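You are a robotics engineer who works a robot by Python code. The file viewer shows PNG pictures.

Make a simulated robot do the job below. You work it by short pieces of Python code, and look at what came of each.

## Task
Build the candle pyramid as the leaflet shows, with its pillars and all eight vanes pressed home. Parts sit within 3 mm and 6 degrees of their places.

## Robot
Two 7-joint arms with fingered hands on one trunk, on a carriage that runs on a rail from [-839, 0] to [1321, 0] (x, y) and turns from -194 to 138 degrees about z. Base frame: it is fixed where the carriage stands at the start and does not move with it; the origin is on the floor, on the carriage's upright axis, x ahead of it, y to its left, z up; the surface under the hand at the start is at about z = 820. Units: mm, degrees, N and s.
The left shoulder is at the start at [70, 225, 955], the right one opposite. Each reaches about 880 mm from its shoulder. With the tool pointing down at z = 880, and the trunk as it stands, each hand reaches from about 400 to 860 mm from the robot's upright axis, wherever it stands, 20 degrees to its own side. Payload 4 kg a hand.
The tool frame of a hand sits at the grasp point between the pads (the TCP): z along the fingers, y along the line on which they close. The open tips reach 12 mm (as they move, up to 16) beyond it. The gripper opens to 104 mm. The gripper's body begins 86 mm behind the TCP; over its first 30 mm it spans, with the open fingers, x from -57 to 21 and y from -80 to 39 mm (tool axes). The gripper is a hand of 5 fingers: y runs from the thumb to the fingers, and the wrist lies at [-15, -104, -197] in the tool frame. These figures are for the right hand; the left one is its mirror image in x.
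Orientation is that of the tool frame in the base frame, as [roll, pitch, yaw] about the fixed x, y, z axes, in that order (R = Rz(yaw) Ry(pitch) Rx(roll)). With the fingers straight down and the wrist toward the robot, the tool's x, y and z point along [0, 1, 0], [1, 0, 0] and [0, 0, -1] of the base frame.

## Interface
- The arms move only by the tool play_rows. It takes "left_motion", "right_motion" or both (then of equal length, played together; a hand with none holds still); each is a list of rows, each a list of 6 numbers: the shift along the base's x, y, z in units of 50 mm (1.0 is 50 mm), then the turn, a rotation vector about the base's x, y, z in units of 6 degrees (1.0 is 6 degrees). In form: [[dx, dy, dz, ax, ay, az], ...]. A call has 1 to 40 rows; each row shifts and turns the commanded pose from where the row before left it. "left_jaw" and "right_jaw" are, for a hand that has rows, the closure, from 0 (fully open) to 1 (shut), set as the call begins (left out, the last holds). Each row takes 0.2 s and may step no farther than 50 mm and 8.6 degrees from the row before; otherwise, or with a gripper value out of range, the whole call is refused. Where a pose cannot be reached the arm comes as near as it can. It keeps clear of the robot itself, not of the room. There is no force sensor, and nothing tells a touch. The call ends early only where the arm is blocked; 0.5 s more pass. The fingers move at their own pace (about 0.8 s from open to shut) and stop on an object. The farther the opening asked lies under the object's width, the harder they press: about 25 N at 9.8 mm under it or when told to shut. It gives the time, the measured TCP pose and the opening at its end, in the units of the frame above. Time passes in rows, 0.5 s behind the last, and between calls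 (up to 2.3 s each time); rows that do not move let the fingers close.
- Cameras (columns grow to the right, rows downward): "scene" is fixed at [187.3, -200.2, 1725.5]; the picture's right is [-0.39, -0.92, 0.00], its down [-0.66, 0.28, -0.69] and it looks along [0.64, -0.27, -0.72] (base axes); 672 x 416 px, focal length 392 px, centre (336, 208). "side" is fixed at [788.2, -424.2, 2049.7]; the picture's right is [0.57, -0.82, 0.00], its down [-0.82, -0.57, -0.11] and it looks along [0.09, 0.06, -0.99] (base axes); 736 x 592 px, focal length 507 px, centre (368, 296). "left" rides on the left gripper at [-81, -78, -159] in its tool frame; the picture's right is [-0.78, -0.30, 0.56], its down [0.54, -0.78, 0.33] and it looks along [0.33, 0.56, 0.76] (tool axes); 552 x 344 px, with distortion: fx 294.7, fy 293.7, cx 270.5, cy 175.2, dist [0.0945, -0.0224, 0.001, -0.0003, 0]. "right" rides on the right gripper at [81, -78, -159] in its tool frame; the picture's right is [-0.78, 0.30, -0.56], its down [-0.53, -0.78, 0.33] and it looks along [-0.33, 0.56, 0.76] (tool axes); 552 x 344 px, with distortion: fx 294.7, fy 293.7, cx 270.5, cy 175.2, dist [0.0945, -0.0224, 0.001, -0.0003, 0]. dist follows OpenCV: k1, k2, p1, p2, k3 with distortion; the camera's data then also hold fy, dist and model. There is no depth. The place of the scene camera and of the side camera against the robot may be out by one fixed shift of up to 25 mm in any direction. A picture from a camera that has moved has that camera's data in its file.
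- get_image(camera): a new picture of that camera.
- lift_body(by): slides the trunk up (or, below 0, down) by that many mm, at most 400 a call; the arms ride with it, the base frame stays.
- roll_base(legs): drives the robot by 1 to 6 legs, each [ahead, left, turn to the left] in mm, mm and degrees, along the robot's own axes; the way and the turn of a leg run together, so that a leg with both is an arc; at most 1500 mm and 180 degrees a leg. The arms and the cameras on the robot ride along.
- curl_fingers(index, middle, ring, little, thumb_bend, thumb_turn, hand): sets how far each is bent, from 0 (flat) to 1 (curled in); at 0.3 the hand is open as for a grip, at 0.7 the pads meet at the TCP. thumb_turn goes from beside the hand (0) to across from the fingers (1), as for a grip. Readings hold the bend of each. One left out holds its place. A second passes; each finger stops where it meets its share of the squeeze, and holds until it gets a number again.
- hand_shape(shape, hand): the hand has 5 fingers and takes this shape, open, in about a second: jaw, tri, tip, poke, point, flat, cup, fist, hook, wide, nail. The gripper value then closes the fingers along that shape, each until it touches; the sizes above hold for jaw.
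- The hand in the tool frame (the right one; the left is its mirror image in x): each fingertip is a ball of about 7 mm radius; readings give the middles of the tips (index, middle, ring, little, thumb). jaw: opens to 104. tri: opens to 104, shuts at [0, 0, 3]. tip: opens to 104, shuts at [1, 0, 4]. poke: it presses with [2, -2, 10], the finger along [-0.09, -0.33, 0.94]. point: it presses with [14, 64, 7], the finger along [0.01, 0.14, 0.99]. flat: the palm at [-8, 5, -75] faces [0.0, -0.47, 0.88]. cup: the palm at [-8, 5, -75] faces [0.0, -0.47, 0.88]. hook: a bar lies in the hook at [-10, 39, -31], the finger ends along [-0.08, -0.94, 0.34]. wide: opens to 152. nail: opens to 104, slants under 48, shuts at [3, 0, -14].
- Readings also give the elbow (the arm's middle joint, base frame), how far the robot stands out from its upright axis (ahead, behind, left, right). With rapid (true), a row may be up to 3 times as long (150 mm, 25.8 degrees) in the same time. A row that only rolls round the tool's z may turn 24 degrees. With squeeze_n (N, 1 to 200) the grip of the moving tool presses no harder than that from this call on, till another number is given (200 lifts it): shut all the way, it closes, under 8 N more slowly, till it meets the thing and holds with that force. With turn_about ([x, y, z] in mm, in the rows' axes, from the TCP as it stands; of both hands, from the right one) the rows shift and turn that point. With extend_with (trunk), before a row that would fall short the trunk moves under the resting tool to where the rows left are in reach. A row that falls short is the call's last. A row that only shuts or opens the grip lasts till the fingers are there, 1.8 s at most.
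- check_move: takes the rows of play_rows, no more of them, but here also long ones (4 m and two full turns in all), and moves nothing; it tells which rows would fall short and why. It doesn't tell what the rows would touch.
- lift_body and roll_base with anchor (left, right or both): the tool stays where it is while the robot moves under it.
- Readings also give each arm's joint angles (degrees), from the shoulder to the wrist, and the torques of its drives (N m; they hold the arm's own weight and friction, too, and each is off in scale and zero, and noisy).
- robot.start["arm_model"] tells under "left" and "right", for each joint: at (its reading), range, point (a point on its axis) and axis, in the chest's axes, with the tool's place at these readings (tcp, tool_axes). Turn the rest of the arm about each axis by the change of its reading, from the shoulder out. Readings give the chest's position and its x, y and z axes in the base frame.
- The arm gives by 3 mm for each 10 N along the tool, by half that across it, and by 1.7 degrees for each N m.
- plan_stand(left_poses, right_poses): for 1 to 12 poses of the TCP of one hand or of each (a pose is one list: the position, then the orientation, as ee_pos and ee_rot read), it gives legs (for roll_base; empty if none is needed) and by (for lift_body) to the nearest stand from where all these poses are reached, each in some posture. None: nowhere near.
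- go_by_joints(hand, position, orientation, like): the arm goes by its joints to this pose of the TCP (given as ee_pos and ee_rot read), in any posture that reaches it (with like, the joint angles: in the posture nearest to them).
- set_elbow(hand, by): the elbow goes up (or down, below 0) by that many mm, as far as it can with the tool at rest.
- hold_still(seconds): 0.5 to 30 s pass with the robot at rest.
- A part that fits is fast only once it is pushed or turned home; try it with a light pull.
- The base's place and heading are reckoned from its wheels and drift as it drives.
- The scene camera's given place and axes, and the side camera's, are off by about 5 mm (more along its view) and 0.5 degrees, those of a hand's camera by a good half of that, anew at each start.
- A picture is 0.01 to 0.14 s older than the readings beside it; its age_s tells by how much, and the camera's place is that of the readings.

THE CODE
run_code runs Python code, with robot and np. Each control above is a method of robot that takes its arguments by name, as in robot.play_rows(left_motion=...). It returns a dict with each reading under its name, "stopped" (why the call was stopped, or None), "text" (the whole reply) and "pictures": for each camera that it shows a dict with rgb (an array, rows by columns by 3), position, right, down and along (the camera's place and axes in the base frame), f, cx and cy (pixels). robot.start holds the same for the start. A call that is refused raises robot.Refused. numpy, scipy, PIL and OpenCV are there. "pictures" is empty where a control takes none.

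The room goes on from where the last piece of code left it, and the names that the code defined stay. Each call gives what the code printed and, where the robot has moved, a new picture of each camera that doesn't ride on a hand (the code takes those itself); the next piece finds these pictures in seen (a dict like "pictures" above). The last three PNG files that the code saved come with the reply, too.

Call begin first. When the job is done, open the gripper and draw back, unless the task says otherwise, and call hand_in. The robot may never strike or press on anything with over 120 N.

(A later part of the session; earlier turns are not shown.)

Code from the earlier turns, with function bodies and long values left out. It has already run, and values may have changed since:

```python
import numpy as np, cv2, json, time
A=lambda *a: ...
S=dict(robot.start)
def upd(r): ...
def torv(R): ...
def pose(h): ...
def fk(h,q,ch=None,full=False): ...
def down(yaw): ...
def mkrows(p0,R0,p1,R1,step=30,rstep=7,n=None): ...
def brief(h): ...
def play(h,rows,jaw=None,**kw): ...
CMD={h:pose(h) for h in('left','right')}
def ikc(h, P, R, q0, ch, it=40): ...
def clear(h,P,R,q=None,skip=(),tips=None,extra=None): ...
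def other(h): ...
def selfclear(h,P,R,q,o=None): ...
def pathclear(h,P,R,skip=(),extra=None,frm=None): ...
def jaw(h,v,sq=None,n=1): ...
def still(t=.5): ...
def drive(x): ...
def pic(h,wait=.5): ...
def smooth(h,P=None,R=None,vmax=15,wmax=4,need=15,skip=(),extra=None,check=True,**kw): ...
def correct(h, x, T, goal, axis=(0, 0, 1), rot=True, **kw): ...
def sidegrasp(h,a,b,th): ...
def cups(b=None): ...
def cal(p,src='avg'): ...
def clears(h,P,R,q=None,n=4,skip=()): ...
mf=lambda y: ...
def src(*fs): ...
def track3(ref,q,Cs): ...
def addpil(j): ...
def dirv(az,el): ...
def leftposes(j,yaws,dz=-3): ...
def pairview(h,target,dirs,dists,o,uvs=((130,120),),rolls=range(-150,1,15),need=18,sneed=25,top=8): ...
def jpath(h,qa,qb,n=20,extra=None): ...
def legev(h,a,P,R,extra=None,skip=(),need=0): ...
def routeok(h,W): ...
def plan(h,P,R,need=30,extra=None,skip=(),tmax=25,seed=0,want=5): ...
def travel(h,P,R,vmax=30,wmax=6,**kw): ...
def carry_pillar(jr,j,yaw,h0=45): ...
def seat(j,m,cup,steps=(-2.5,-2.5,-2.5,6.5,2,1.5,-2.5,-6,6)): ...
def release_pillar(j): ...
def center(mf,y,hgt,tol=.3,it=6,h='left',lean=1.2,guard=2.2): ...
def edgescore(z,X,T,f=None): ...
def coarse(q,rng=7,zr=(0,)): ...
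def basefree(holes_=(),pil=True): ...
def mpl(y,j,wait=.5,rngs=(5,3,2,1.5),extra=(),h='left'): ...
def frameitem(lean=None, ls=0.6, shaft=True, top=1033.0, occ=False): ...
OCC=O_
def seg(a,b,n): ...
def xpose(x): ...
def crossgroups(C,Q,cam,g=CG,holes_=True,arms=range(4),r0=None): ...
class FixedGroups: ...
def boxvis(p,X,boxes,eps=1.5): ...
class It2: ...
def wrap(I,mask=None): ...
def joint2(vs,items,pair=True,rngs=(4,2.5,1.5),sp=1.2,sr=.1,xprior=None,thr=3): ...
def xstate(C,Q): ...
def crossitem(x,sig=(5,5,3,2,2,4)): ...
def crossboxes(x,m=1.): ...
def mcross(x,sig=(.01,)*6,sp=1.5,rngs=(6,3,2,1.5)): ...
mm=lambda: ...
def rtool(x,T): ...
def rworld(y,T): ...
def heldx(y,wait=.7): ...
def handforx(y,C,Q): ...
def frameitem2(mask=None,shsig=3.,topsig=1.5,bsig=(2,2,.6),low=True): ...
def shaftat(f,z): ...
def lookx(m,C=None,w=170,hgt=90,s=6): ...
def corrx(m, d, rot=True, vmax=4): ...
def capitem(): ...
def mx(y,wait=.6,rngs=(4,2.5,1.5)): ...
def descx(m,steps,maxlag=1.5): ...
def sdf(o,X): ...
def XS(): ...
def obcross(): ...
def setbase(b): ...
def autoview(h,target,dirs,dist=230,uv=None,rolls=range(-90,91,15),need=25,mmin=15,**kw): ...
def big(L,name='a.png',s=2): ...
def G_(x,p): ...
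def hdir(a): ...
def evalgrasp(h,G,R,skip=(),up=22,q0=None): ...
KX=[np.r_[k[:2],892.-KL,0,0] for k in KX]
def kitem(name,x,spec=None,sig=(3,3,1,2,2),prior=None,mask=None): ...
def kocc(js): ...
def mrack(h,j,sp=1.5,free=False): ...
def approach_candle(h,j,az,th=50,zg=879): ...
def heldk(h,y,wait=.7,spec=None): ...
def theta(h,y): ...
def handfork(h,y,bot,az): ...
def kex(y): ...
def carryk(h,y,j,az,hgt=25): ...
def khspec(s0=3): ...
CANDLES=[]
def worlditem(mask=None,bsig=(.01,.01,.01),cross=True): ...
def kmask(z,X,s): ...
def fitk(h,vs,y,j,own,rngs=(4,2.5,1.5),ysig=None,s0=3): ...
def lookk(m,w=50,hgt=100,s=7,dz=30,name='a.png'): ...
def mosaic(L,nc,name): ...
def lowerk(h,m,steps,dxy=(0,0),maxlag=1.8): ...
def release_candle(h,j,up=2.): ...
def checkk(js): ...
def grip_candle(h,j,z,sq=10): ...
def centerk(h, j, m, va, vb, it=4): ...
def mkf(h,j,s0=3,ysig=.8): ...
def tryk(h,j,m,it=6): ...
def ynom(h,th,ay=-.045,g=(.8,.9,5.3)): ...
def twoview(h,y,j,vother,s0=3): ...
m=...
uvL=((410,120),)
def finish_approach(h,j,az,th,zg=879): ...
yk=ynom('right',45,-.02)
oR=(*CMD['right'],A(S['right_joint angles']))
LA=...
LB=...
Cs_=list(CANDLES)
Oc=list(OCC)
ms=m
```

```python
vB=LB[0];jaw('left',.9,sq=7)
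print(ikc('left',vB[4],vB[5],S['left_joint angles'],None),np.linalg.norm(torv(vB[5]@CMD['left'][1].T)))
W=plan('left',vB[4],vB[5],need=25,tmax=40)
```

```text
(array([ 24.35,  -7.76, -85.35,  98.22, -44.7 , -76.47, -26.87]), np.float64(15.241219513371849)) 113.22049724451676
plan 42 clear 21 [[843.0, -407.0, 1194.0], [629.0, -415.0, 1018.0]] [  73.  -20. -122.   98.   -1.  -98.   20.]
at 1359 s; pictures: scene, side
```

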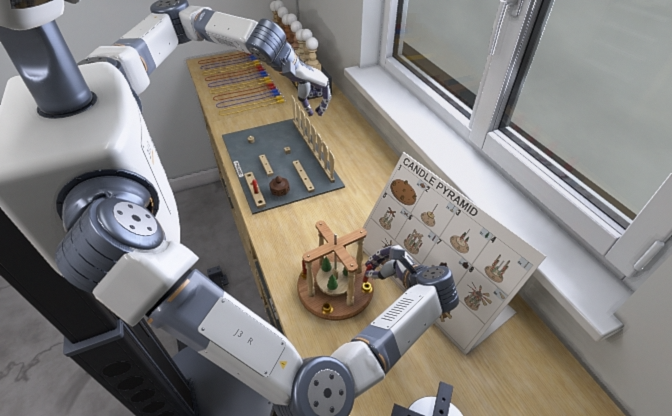

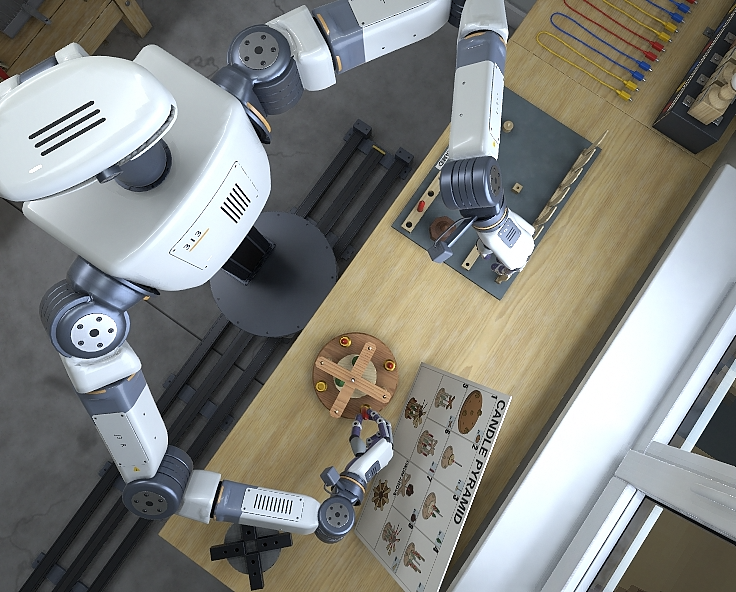

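```python
smooth('left',W[0][0],W[0][1],vmax=25,wmax=5,need=40)
smooth('left',vB[4]+A(-5,10,75),vB[5],vmax=20,wmax=4,need=30)
smooth('left',vB[4],vB[5],vmax=12,need=20);print(brief('left'),clear('left',*CMD['left'],A(S['left_joint angles'])))
def oneview(h,y,j,ysig=5):
    still(.5);vs=[pic(other(h),0),pic(h,0)];return fitk(h,vs,y,j,1,ysig=ysig,rngs=(8,5,3,2,1.5))
m=oneview('right',ynom('right',44,-.02),2);print(m.o['D']);lookk(m,50,110,7,40)
```

```text
Traceback (most recent call last):
  File "code206", line 2, in <module>
    smooth('left',vB[4]+A(-5,10,75),vB[5],vmax=20,wmax=4,need=30)
    ~~~~~~^^^^^^^^^^^^^^^^^^^^^^^^^^^^^^^^^^^^^^^^^^^^^^^^^^^^^^^
  File "code40", line 8, in smooth
    if not ok: raise RuntimeError(t)
               ^^^^^^^^^^^^^^^^^^^^^
RuntimeError: left hand would fall short: row 8 (row 8: the arm would meet the robot's body; short by 7.0 mm and 2.0 degrees; another posture of the arm reaches the last pose; with extend_with the robot looks for a place from which the rows are in reach)
left fingertips at the last pose, as now bent (base frame): [[614.0, -410.0, 1082.0], [612.0, -414.0, 1099.0], [611.0, -356.0, 1128.0], [608.0, -352.0, 1140.0], [637.0, -405.0, 1096.0]]
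at 1362 s; pictures: scene, side
```

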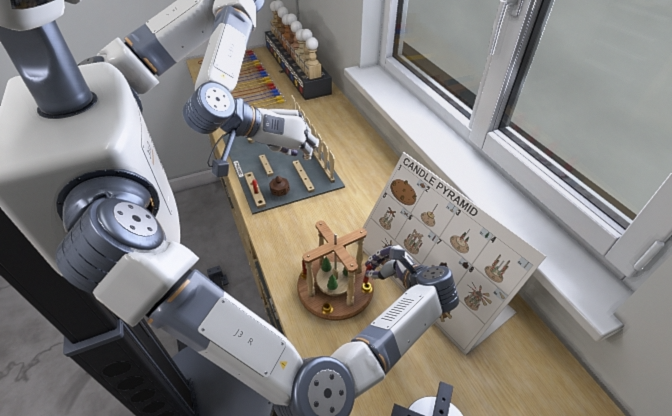

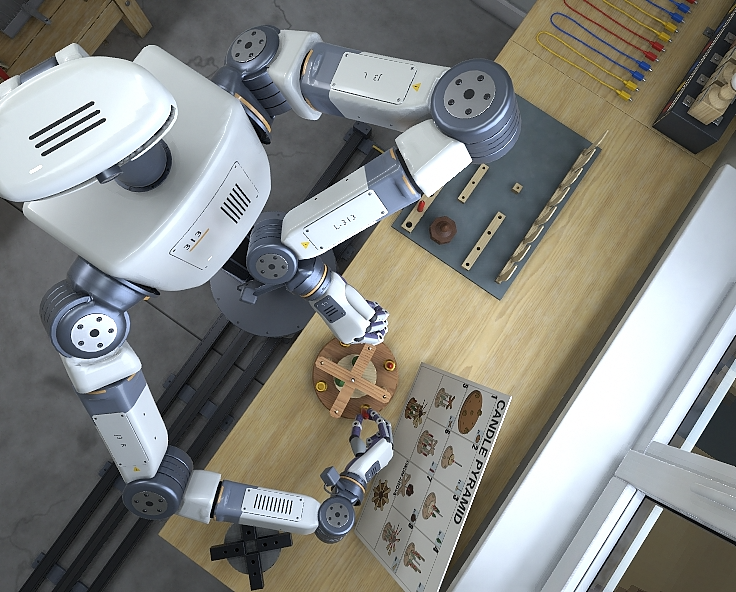

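```python
def oneview(h,y,j,ysig=5):
    still(.5);vs=[pic(other(h),0),pic(h,0)];return fitk(h,vs,y,j,1,ysig=ysig,rngs=(8,5,3,2,1.5))
for d in(A(-5,-15,60),A(-5,-5,45),A(0,-30,70)):
    W=[(vB[4]+d,vB[5]),(vB[4],vB[5])];c=pathclear('left',*W[0]);ok=routeok('left',W)[0];print(d,c,ok)
    if ok and c[0][0]>24: break
else: raise RuntimeError('none')
smooth('left',*W[0],vmax=20,wmax=4,check=False);smooth('left',*W[1],vmax=10,need=18);print(brief('left'),clear('left',*CMD['left'],A(S['left_joint angles'])))
m=oneview('right',ynom('right',44,-.02),2);print(m.o['D']);lookk(m,50,110,7,40)
```

```text
[ -5. -15.  60.] ((np.float64(62.2), 'xa'), np.float64(44.2)) True
left pos [ 628.9 -414.1 1017.9] rot [-124.3  -73.8 -130.4] gap 10.9 q [  54.  -11. -108.   98.  -21.  -94.   -1.] (np.float64(21.8), 'xa')
e [ 2.1   7.25 21.15] sd [0.08 0.2  0.1 ] lean [ -6.51 -15.58] ['117/197', '154/296', '42/45', '15/24'] y [-29.63  -2.35  44.59] th 35.8 gap 8.5
[[ 0.07  0.52 -0.07 -0.11  0.01 -0.09]
 [ 0.95 -0.79  0.42  0.04  0.31  0.11]]
at 1371 s; pictures: scene, side, a.png
```

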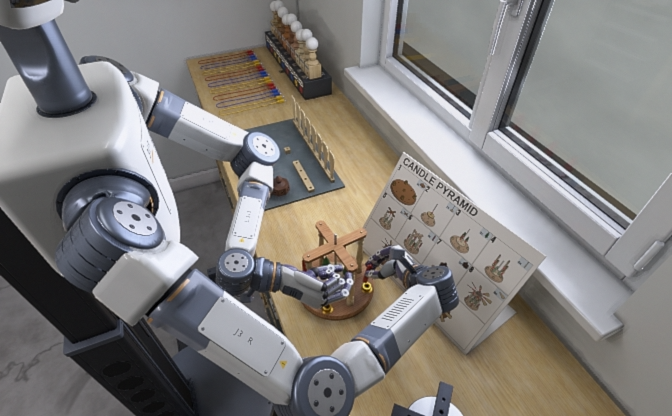

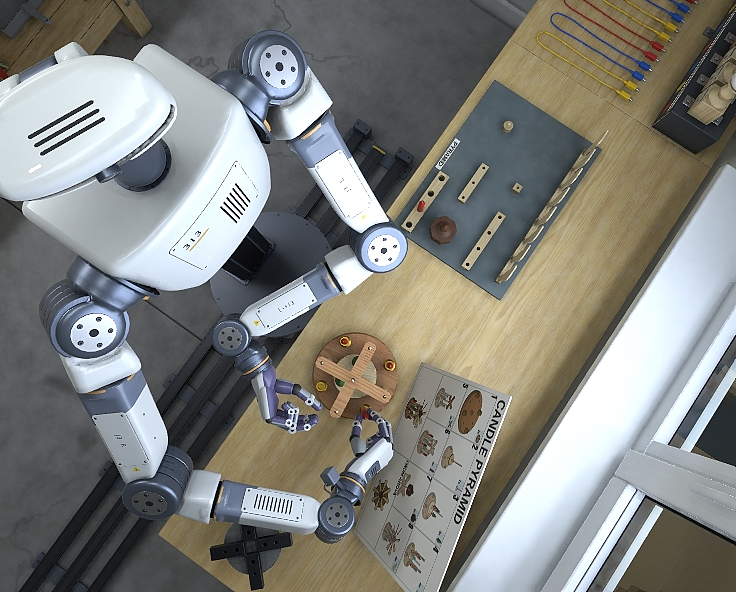

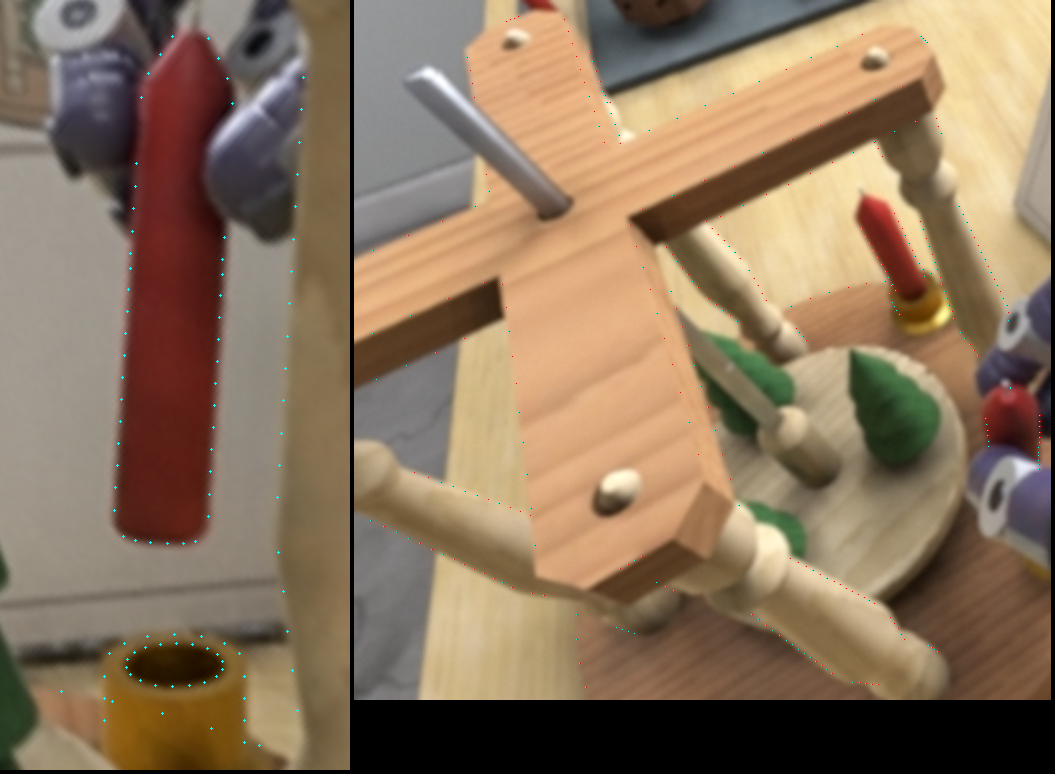

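```python
def placek(h,j,m,it=5):
    for k in range(it):
        correct(h,m.x,m.T,m.goal+A(0,0,8),rot=np.linalg.norm(m.x[3:])>2.5,vmax=3);m=oneview(h,m.y,j)
        if np.linalg.norm(m.e[:2])<.9 and np.linalg.norm(m.x[3:])<4 and 5<m.e[2]<10: return m,True
    return m,False
P,R=handfork('right',m.y,cups()[2]+A(0,0,8),230);q,_=ikc('right',P,R,S['right_joint angles'],None);print(clears('right',P,R,q,3),selfclear('right',P,R,q))
m,ok=placek('right',2,m)
lookk(m,40,100,8,35,'b.png')
if ok: dz,lag=lowerk('right',m,[m.e[2]+3,4,4],-m.e[:2])
```

```text
[(26.2, 'P3'), (27.4, 'treetops'), (30.6, 'P2')] 57.08958444128373
e [-0.06 -1.31  8.14] sd [0.07 0.22 0.12] lean [2.09 2.77] ['122/196', '152/290', '42/45', '15/23'] y [-30.48  -1.89  43.92] th 37.4 gap 8.1
e [3.08 0.85 8.37] sd [0.08 0.18 0.11] lean [-6.55 -3.27] ['126/196', '139/295', '43/45', '17/25'] y [-27.89  -0.78  45.71] th 33.6 gap 8.7
e [0.27 1.1  7.94] sd [0.08 0.2  0.12] lean [-0.35 -0.5 ] ['120/194', '154/303', '42/46', '16/22'] y [-27.72  -0.68  45.88] th 33.4 gap 8.7
e [-0.04  0.05  8.  ] sd [0.08 0.22 0.12] lean [-0.46 -0.18] ['122/196', '168/301', '44/46', '16/24'] y [-27.83  -0.48  46.04] th 33.5 gap 8.7
down 11.0 lag 1.17 side -0.49 cc 0.97 cup [ 0.23 -0.52  0.98] hand -10.2 gap 8.7
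down 15.0 lag 0.95 side -0.50 cc 0.97 cup [ 0.29 -0.5   0.97] hand -15.8 gap 9.4
down 19.0 lag 0.17 side -0.63 cc 0.95 cup [ 0.3  -0.53  0.97] hand -19.2 gap 9.4
at 1383 s; pictures: scene, side, b.png, a.png
```

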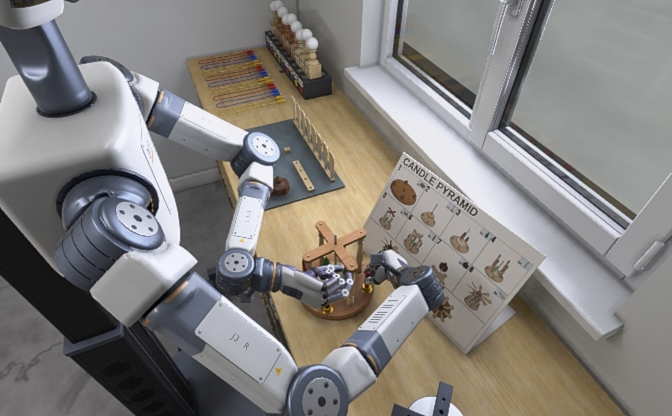

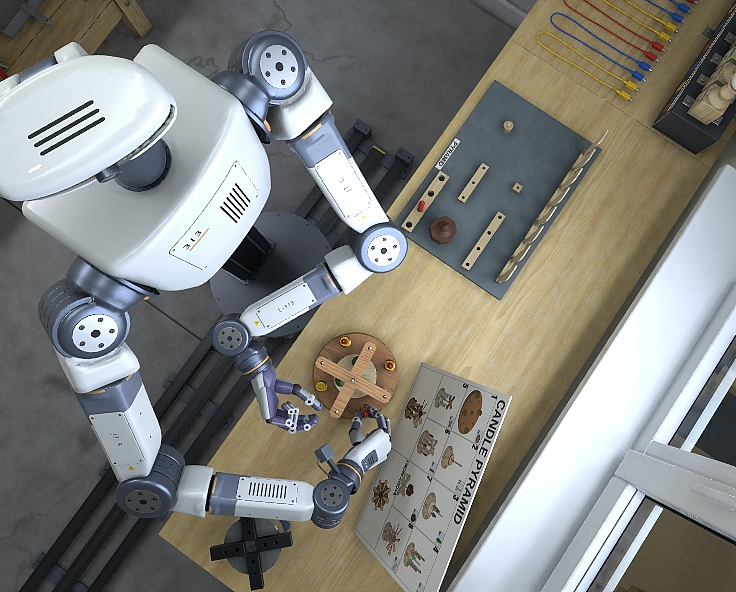

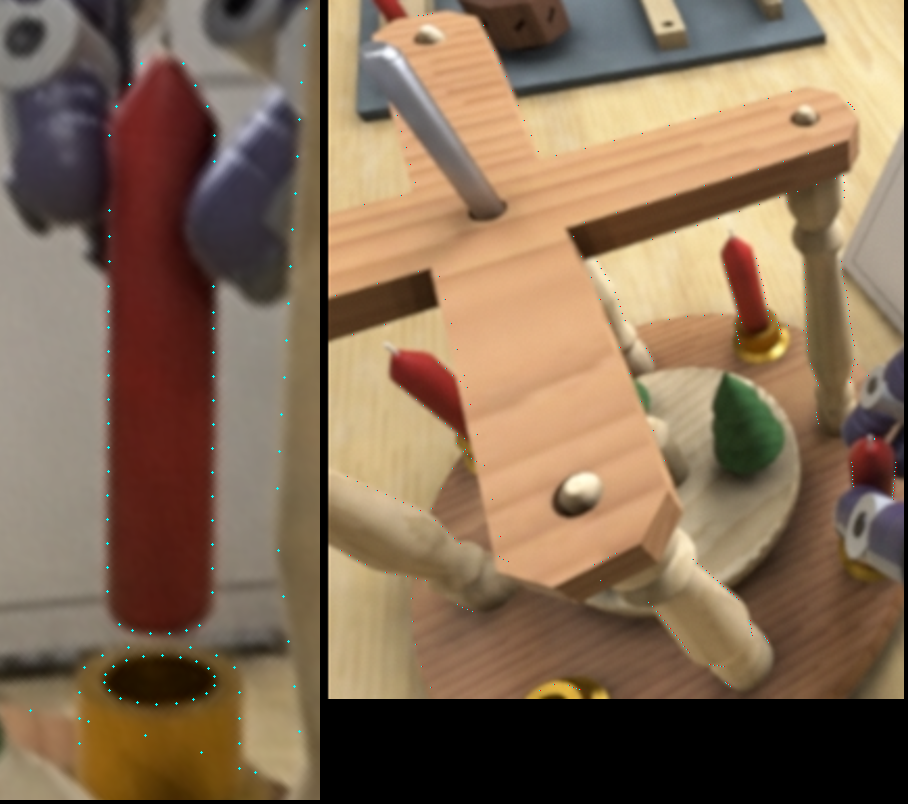

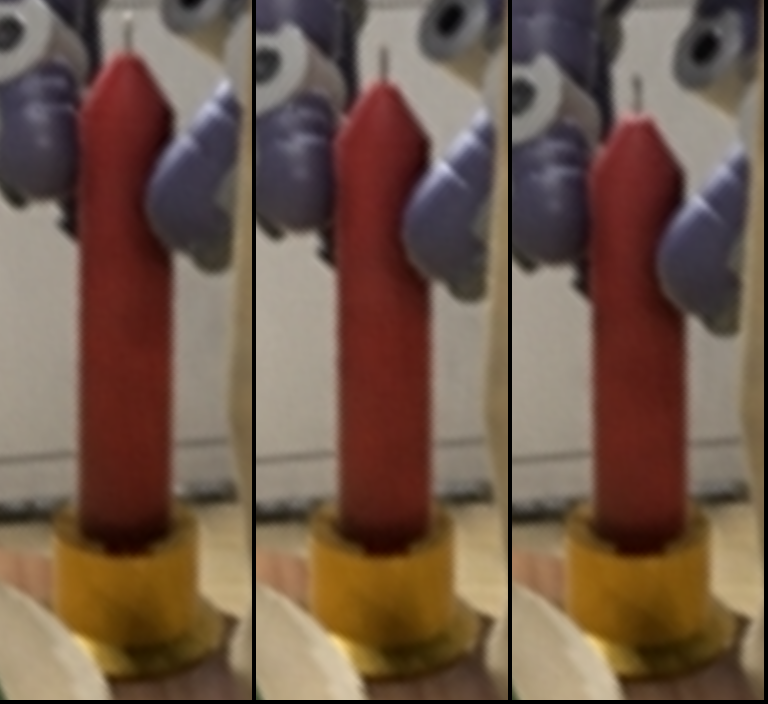

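```python
p0,R0=CMD['right'];play('right',mkrows(p0,R0,p0+A(0,0,-4.5),R0,n=5));still(.5);print(CMD['right'][0],S['right_ee_pos'])
print(pathclear('right',CMD['right'][0]-R0[:,2]*55,R0))
release_candle('right',2,1.3);checkk([2])
```

```text
[ 671.6  -507.92  893.76] [672.1, -508.5, 894.9]
((np.float64(35.0), 'P3'), np.float64(59.9))
candle 2 bottom [  0.23   0.26 -14.13] lean % [-0.32  0.76] sd [0.11 0.13 0.21 0.22 0.28]
{'r0w': '123/331', 'l1w': '100/189', 'r0k2': '38/46', 'l1k2': '46/46'}
at 1391 s; pictures: scene, side, a.png
```

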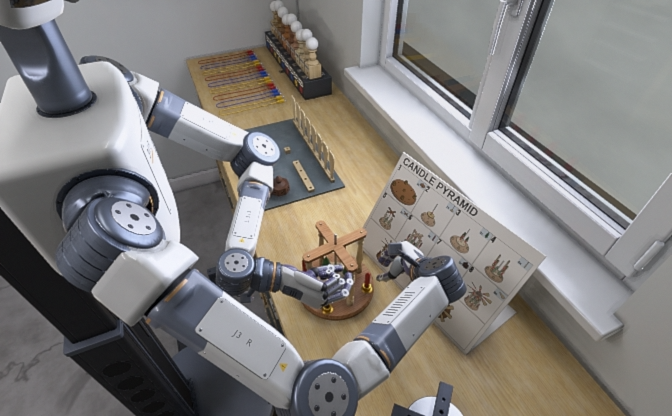

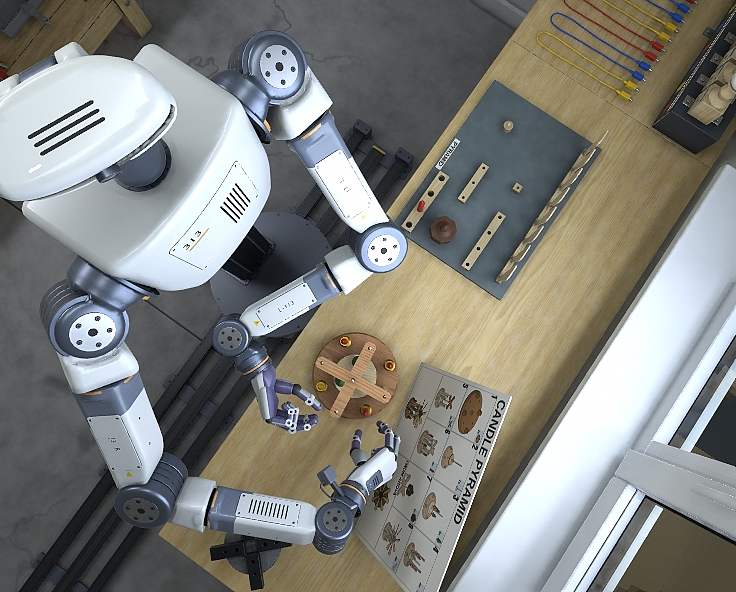

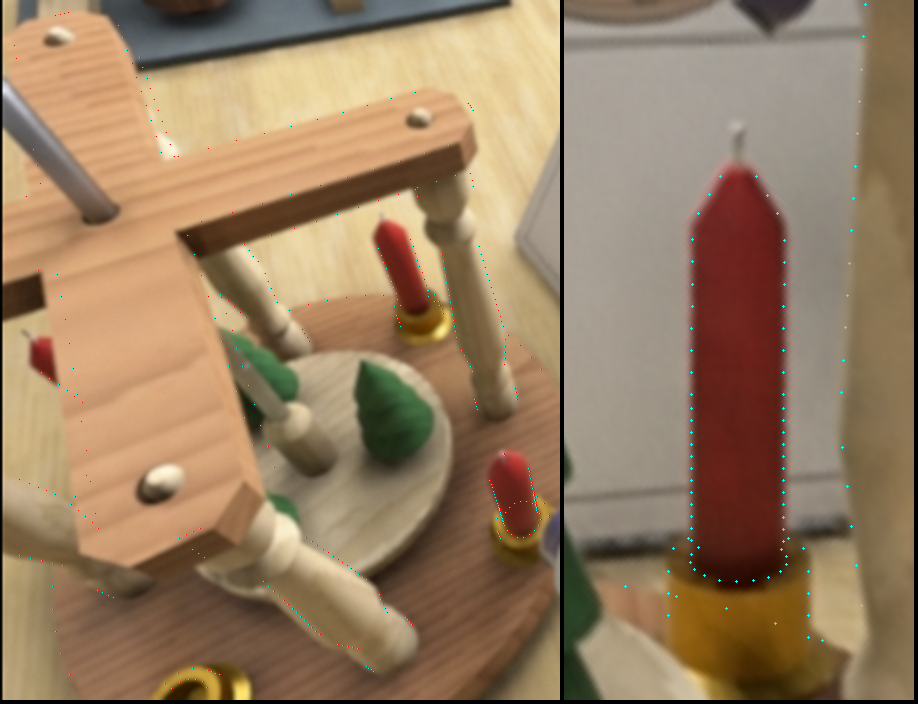

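```python
smooth('left',CMD['left'][0]+A(-5,-15,60),vmax=12,need=18)
travel('left',A(1080,-560,1170),down(-90),need=40)
travel('right',A(580,-500,1130),sidegrasp('right',(0,0,1),hdir(215),40),need=30)
Rg=sidegrasp('right',(0,0,1),hdir(180),45);Pg=A(KX[1][0],KX[1][1],879)-Rg[:,2]*58.5
travel('right',Pg+A(-20,0,60),Rg,need=45)
travel('right',Pg,Rg,need=14)
z=mrack('right',1,free=True);print(z['o']['k1']-KX[1]);KX[1][:2]=z['o']['k1'][:2]+z['o']['k1'][3:]*.45
print(pathclear('right',Pg+Rg[:,2]*55,Rg,skip=('k1',)))
smooth('right',A(KX[1][0],KX[1][1],879)-Rg[:,2]*27.5,check=False,vmax=8)
z=finish_approach('right',1,180,45)
```

```text
left pos [1079.3 -558.5 1170.3] rot [-180.    -0.1    0.1] gap 10.9 q [  43.   21.   -7.  114.   24. -115.   16.] (np.float64(136.6), 'k1')
right pos [ 580.8 -500.3 1129.1] rot [179.8 -40.2  35.1] gap 32.1 q [ 46.  65. -41.  98. 116. -67.  -2.] (np.float64(135.2), 'xa')
plan 11 clear 65 [[838.0, -408.0, 1144.0], [1080.0, -340.0, 980.0]] [ 28.  -1. -81. 107. -12. -70. 107.]
right pos [1079.3 -340.5  979.7] rot [179.6 -44.7   0.4] gap 32.3 q [ 27.  -1. -81. 107. -12. -71. 106.] (np.float64(76.2), 'xb')
right pos [1100.4 -340.   919.4] rot [-179.7  -44.9    0. ] gap 32.3 q [ 28.  -2. -86.  96. -15. -62. 114.] (np.float64(30.1), 'k1')
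{'r0k1': '30/33'} [ 0.06 -0.04 -0.1  -0.01  0.01 -0.  ]
[-0.56  0.39  0.   -0.74 -0.58]
((np.float64(4.6), 'hub'), np.float64(21.4))
{'r0k1': '29/31'} [ 0.29 -0.23  0.   -0.03  0.03 -0.  ]
servo 0 [-0.37  1.96  1.18] [-0.16 -0.12 -0.15] 1
{'r0k1': '29/31'} [-0.07 -0.12 -0.44 -0.03  0.03 -0.  ]
servo 1 [ 0.26  0.56 -0.01] [-0.21 -0.13 -0.17] 1
{'r0k1': '29/34'} [-0.01 -0.54 -0.4  -0.03  0.04 -0.  ]
servo 0 [ 0.25  0.14 -0.66] [-0.19 -0.12 -0.19] 1
{'r0k1': '27/34'} [ 0.34  0.37 -0.91 -0.04  0.05  0.  ]
servo 1 [0.17 0.1  0.82] [-0.13 -0.11 -0.22] 1
{'r0k1': '28/34'} [-0.48 -1.02 -0.42 -0.04  0.05 -0.  ]
servo 2 [-0.18 -0.98 -0.68] [-0.16 -0.11 -0.19] 1
at 1419 s; pictures: scene, side, a.png
```

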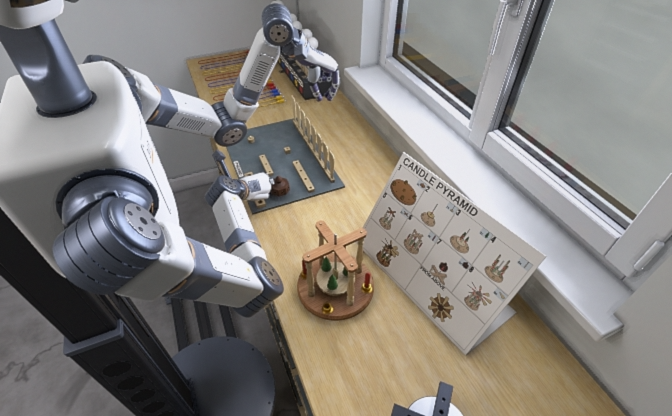

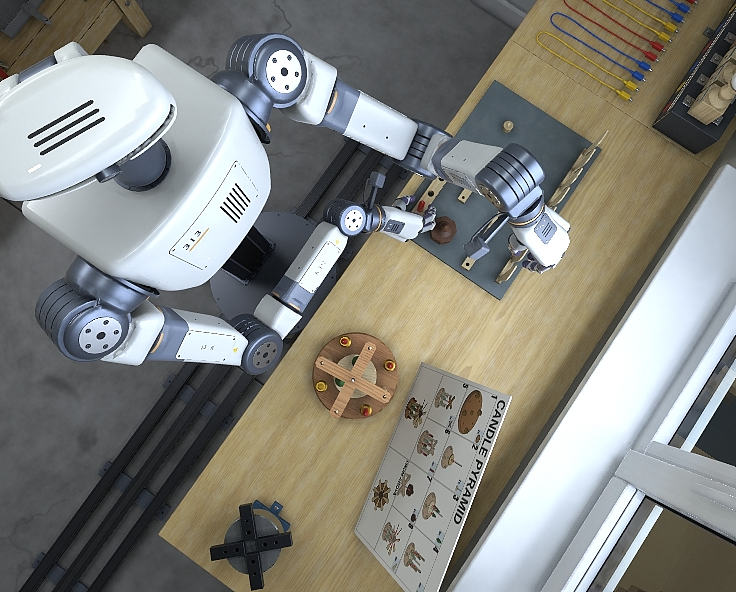

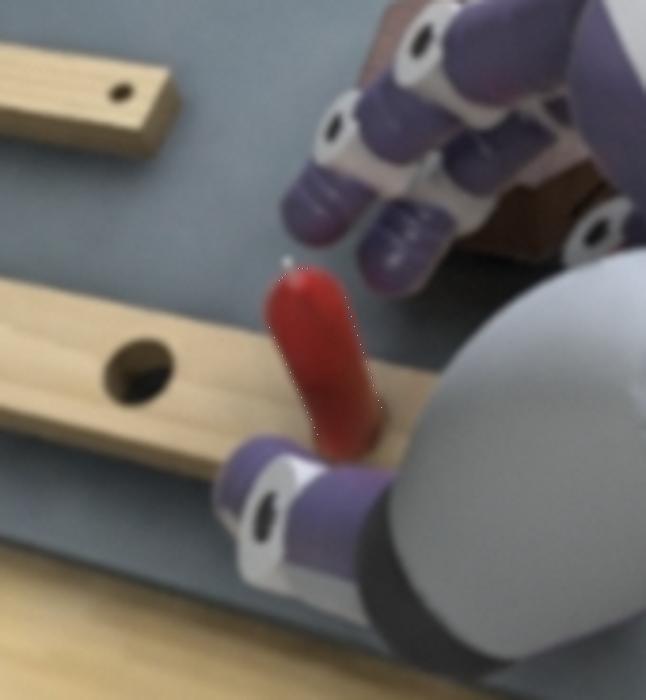

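```python
print(S['left_elbow'])
upd(robot.set_elbow(hand='left',by=250));print(S['left_elbow'],brief('left'),S['stopped'],selfclear('right',*CMD['right'],A(S['right_joint angles'])))
z=mrack('right',1,sp=.9);print(z['T'][0]-CMD['right'][0])
yk=grip_candle('right',1,z,sq=8);print(theta('right',yk))
```

```text
[1164.6, -298.4, 1098.7]
[1336.5, -245.8, 1343.5] left pos [1079.6 -558.4 1170. ] rot [-180.    -0.1    0.1] gap 10.9 q [ 98.  61. -91. 114.  66. -72.  56.] None 258.00055873625564
{'r0k1': '27/34'} [-0.96 -0.25 -1.33 -0.05  0.06 -0.  ]
[ 0.76 -1.69 -1.46]
1426.3 [-33.89  -0.19  38.42] grip pt [-1.38 -0.64  4.48] lean [-2.05  0.53] {'r0k': '16/20'} 8.1 [  7.7  10.9   3.6  -9.4  10.2   3.1   0.3 -12.2   3.2]
1429.9 [-34.3   -0.17  38.07] grip pt [-1.64 -0.52  4.27] lean [-1.6   0.35] {'r0k': '15/20'} 8.8 [  7.7  10.9   3.6  -9.1  10.7   4.5   0.3 -12.2   3.2]
44.01687988383731
at 1430 s; pictures: scene, side, b.png
```

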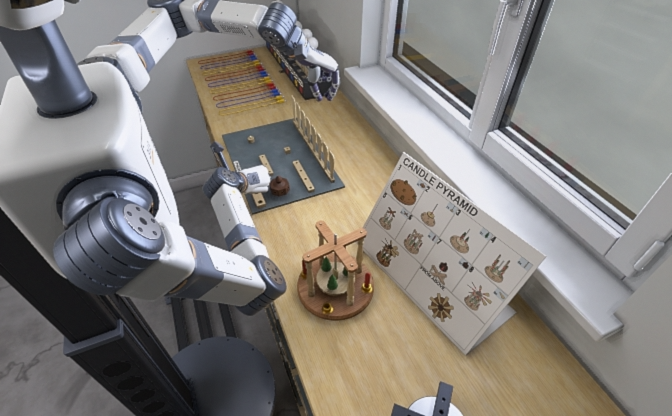

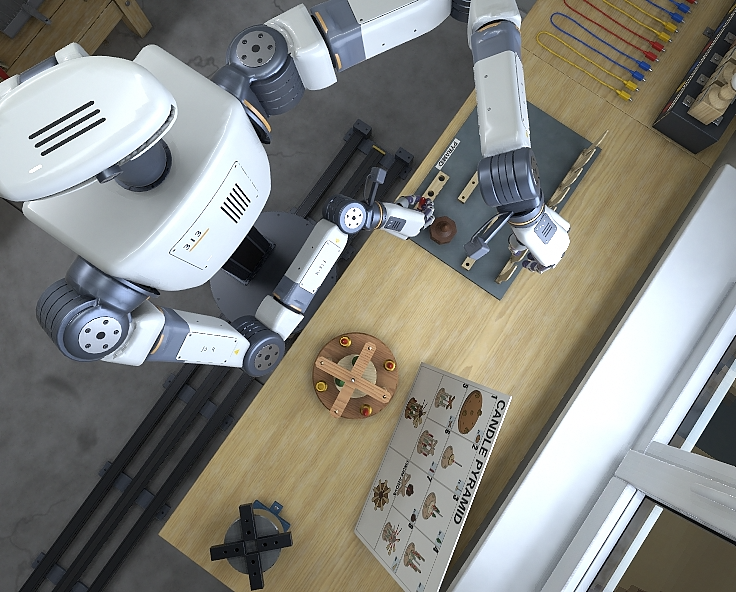

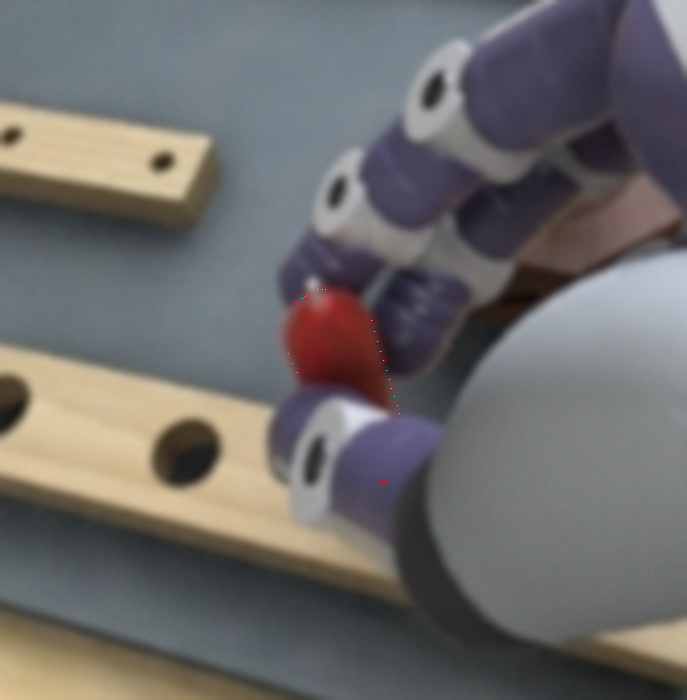

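```python
yk=ynom('right',40,-.02)
print(S['trunk travel left (down, up)'],S['chest position'])
for az in(140,148):
    for hg,o_ in((-14,0),(20,0),(35,35)):
        P,R=handfork('right',yk,cups()[1]+A(0,0,hg)+hdir(142)*o_,az);q,mg=ikc('right',P,R,S['right_joint angles'],None);print(az,hg,q.round(),round(mg),clear('right',P,R,q))
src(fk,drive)
```

```text
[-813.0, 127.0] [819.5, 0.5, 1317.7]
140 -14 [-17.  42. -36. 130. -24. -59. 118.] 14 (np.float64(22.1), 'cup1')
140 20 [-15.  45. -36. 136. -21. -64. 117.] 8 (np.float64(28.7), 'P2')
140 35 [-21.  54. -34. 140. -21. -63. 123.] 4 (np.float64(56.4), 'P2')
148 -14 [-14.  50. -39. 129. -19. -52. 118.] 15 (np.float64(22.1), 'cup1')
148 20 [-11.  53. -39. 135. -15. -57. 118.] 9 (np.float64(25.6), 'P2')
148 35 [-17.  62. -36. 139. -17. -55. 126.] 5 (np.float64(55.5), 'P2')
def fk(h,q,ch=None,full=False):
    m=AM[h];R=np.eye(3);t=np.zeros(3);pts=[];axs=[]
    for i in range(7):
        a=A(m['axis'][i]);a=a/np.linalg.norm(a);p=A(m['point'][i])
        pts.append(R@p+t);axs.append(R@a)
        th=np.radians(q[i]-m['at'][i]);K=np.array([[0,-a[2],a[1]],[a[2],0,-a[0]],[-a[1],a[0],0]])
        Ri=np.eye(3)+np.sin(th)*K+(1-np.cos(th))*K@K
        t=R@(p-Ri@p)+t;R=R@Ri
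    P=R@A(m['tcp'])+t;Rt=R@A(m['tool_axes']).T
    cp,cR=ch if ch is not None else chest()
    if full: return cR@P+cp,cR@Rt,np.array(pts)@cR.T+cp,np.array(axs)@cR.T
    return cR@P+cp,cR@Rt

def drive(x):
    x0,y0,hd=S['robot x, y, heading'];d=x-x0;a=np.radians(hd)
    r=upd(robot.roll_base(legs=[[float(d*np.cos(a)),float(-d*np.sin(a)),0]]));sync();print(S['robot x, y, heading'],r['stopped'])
at 1430 s; pictures: none, as the robot has not moved
```

```python
def lift(by):
    z0=S['chest position'][2];upd(robot.lift_body(by=by));still(.5);d=S['chest position'][2]-z0;print('lifted',d,S['chest position'],S['stopped'])
    for h in('left','right'):
        CMD[h]=(CMD[h][0]+A(0,0,by),CMD[h][1]);print(h,pose(h)[0]-CMD[h][0])
lift(80)
travel('right',A(900,-310,1000),sidegrasp('right',(0,0,1),hdir(165),42),vmax=20,need=30,extra=kex(yk))
travel('right',A(680,-285,960),sidegrasp('right',(0,0,1),hdir(148),40),vmax=18,need=25,extra=kex(yk))
P,R=handfork('right',yk,cups()[1]+A(0,0,20),144)
travel('right',P+hdir(142)*40+A(0,0,10),R,vmax=12,need=20,extra=kex(yk));smooth('right',P,R,vmax=8,need=8,extra=kex(yk))
oR=(*CMD['right'],A(S['right_joint angles']))
LB=pairview('left',cups()[1]+A(0,0,15),[(a,e) for a in(-4,) for e in(16,24)],(290,320),oR,uvs=((410,120),(470,170)),rolls=range(-30,230,15),top=10,need=25)
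```

```text
lifted 79.09999999999991 [821.6, 0.9, 1396.8] None
left [-0.3  0.5  0.2]
right [ 0.65 -0.76 -0.46]
right pos [ 901.1 -311.1 1000.9] rot [-179.9  -42.2  -15.1] gap 7.9 q [ 22.  25. -90. 125. -28. -78. 126.] (np.float64(84.4), 'xa')
plan 9 clear 48 [[763.0, -264.0, 969.0], [680.0, -285.0, 960.0]] [ 12.  59. -92. 133. -44. -73. 152.]
right pos [ 680.3 -286.   958.9] rot [-179.9  -39.8  -32.2] gap 8.0 q [ 12.  58. -92. 133. -44. -73. 151.] (np.float64(59.2), 'xb')
right pos [ 628.3 -364.5  939.9] rot [-178.2  -40.1  -36.9] gap 8.0 q [ 19.  63. -87. 125. -34. -61. 156.] (np.float64(59.0), 'P2')
71 (-4, 16, 290, (470, 170)) m46 roll150 [ 780. -295.  947.] [ 28.  37. -77.  96. 111. -48. 126.] (np.float64(67.2), 'K0') 112
74 (-4, 24, 290, (410, 120)) m43 roll165 [ 762. -304.  960.] [ 25.  37. -76. 101.  99. -38. 121.] (np.float64(53.5), 'xb') 91
75 (-4, 24, 290, (410, 120)) m40 roll150 [ 752. -317.  980.] [ 40.  38. -92. 103. 114. -28. 132.] (np.float64(31.7), 'xb') 79
76 (-4, 16, 290, (410, 120)) m39 roll135 [ 759. -338.  985.] [ 24.  35. -70.  96. 120. -43. 133.] (np.float64(26.1), 'xb') 80
77 (-4, 16, 290, (470, 170)) m49 roll165 [ 788. -288.  920.] [ 23.  37. -73.  95. 102. -47. 114.] (np.float64(44.2), 'table') 124
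78 (-4, 24, 290, (470, 170)) m39 roll165 [ 781. -287.  935.] [ 21.  36. -69. 102.  84. -53. 133.] (np.float64(68.9), 'table') 116
78 (-4, 24, 290, (470, 170)) m44 roll180 [ 793. -289.  908.] [ 21.  37. -71. 100.  80. -47. 119.] (np.float64(38.5), 'table') 129
79 (-4, 24, 290, (410, 120)) m46 roll180 [ 773. -297.  936.] [ 20.  36. -71.  98.  96. -39. 104.] (np.float64(53.3), 'K0') 104
80 (-4, 16, 290, (470, 170)) m36 roll135 [ 772. -309.  971.] [ 33.  37. -81.  96. 121. -49. 136.] (np.float64(50.4), 'xb') 102
81 (-4, 24, 290, (410, 120)) m50 roll195 [ 783. -297.  912.] [ 18.  36. -69.  94.  96. -39.  86.] (np.float64(33.1), 'table') 116
at 1446 s; pictures: scene, side
```

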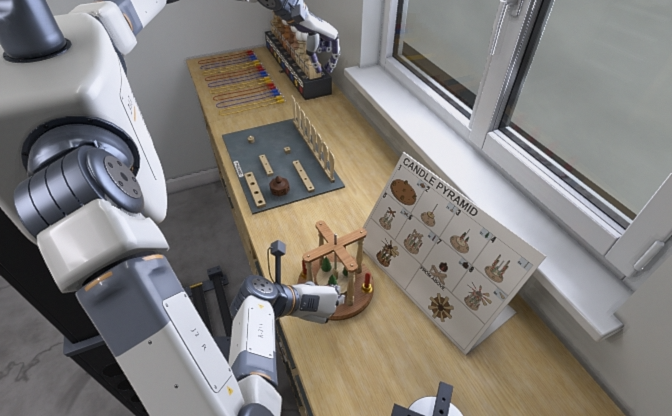

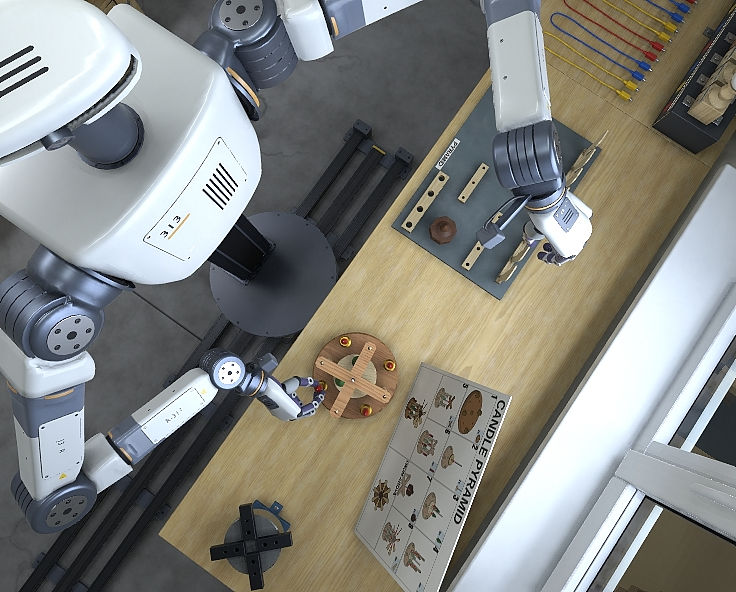

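```python
vB=LB[5];print(vB[1:4],np.linalg.norm(torv(vB[5]@CMD['left'][1].T)))
travel('left',vB[4]+A(90,10,60),vB[5],need=40,tmax=40)
travel('left',vB[4],vB[5],need=35)
m=oneview('right',ynom('right',38,-.02),1);print(m.o['D']);lookk(m,50,110,7,40)
```

```text
((-4, 24, 290, (470, 170)), np.float64(39.270121521382436), 165) 127.04210119682999
left pos [ 870.2 -275.6  995.3] rot [-94.3 -21.4  84.7] gap 10.9 q [  50.   56. -100.  116.  108.  -37.  124.] (np.float64(128.9), 'table')
left pos [ 781.4 -287.   935.9] rot [-94.3 -21.4  84.7] gap 10.9 q [  46.   38. -102.  102.  102.  -32.  131.] (np.float64(68.9), 'table')
e [ 1.87 -0.56 20.49] sd [0.2  0.09 0.13] lean [-2.26 -0.57] ['90/140', '173/309', '29/44', '16/23'] y [-31.97  -0.34  42.99] th 38.9 gap 7.9
[[ 0.95 -1.54  0.27  0.05  0.12 -0.11]
 [ 0.79 -1.28  0.14  0.1   0.22  0.07]]
at 1456 s; pictures: scene, side, a.png
```

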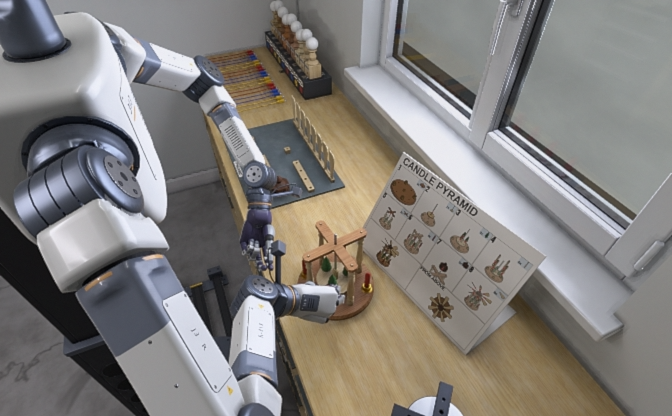

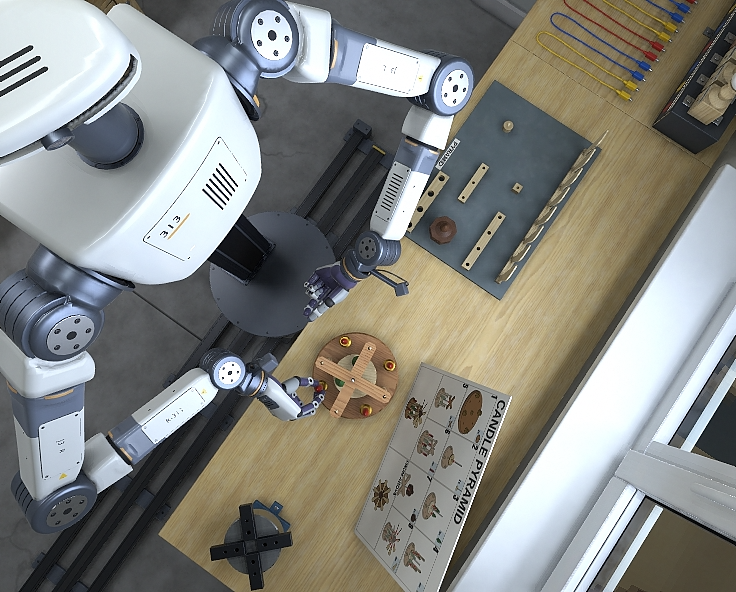

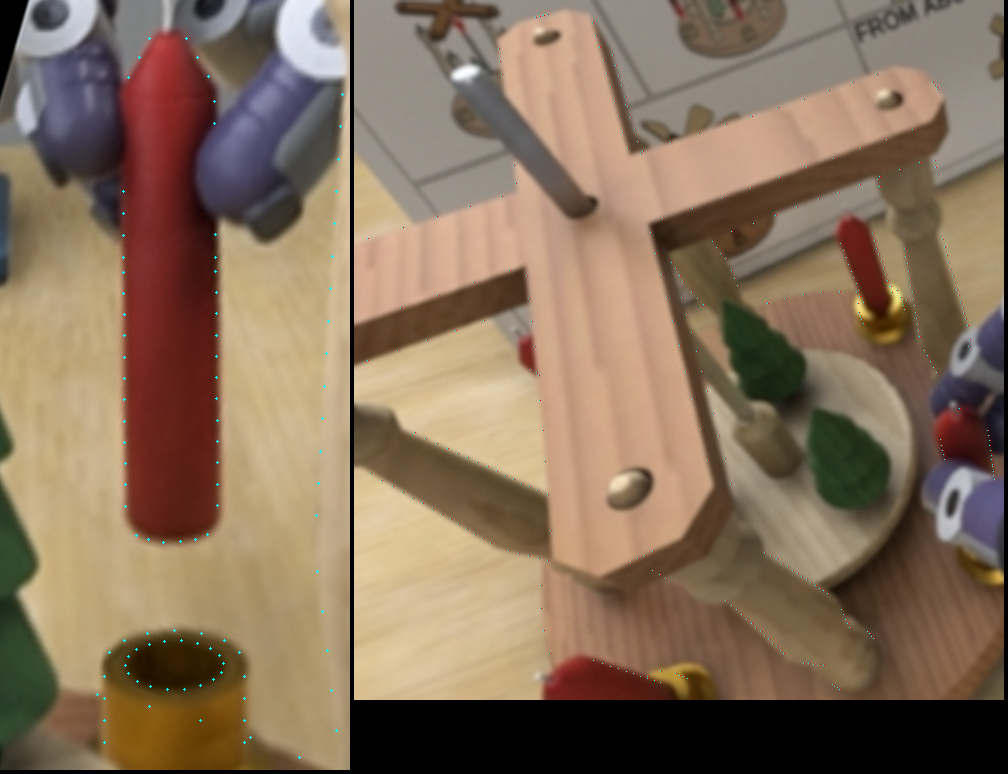

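```python
m,ok=placek('right',1,m)
lookk(m,40,100,8,35,'b.png')
if ok: dz,lag=lowerk('right',m,[m.e[2]+3,4,4],-m.e[:2])
```

```text
e [ 0.41 -0.22  8.53] sd [0.2  0.1  0.15] lean [-2.24 -1.68] ['81/138', '180/309', '31/45', '15/22'] y [-32.08  -0.86  42.75] th 39.3 gap 7.9
down 11.5 lag 1.08 side -0.03 cc 0.96 cup [ 0.04 -0.24  0.99] hand -11.2 gap 7.9
down 15.5 lag 1.29 side 0.01 cc 0.95 cup [ 0.1  -0.18  0.98] hand -14.8 gap 7.9
down 19.5 lag 0.29 side -0.17 cc 0.92 cup [-0.02 -0.18  0.98] hand -18.4 gap 7.8
at 1464 s; pictures: scene, side, b.png, a.png
```

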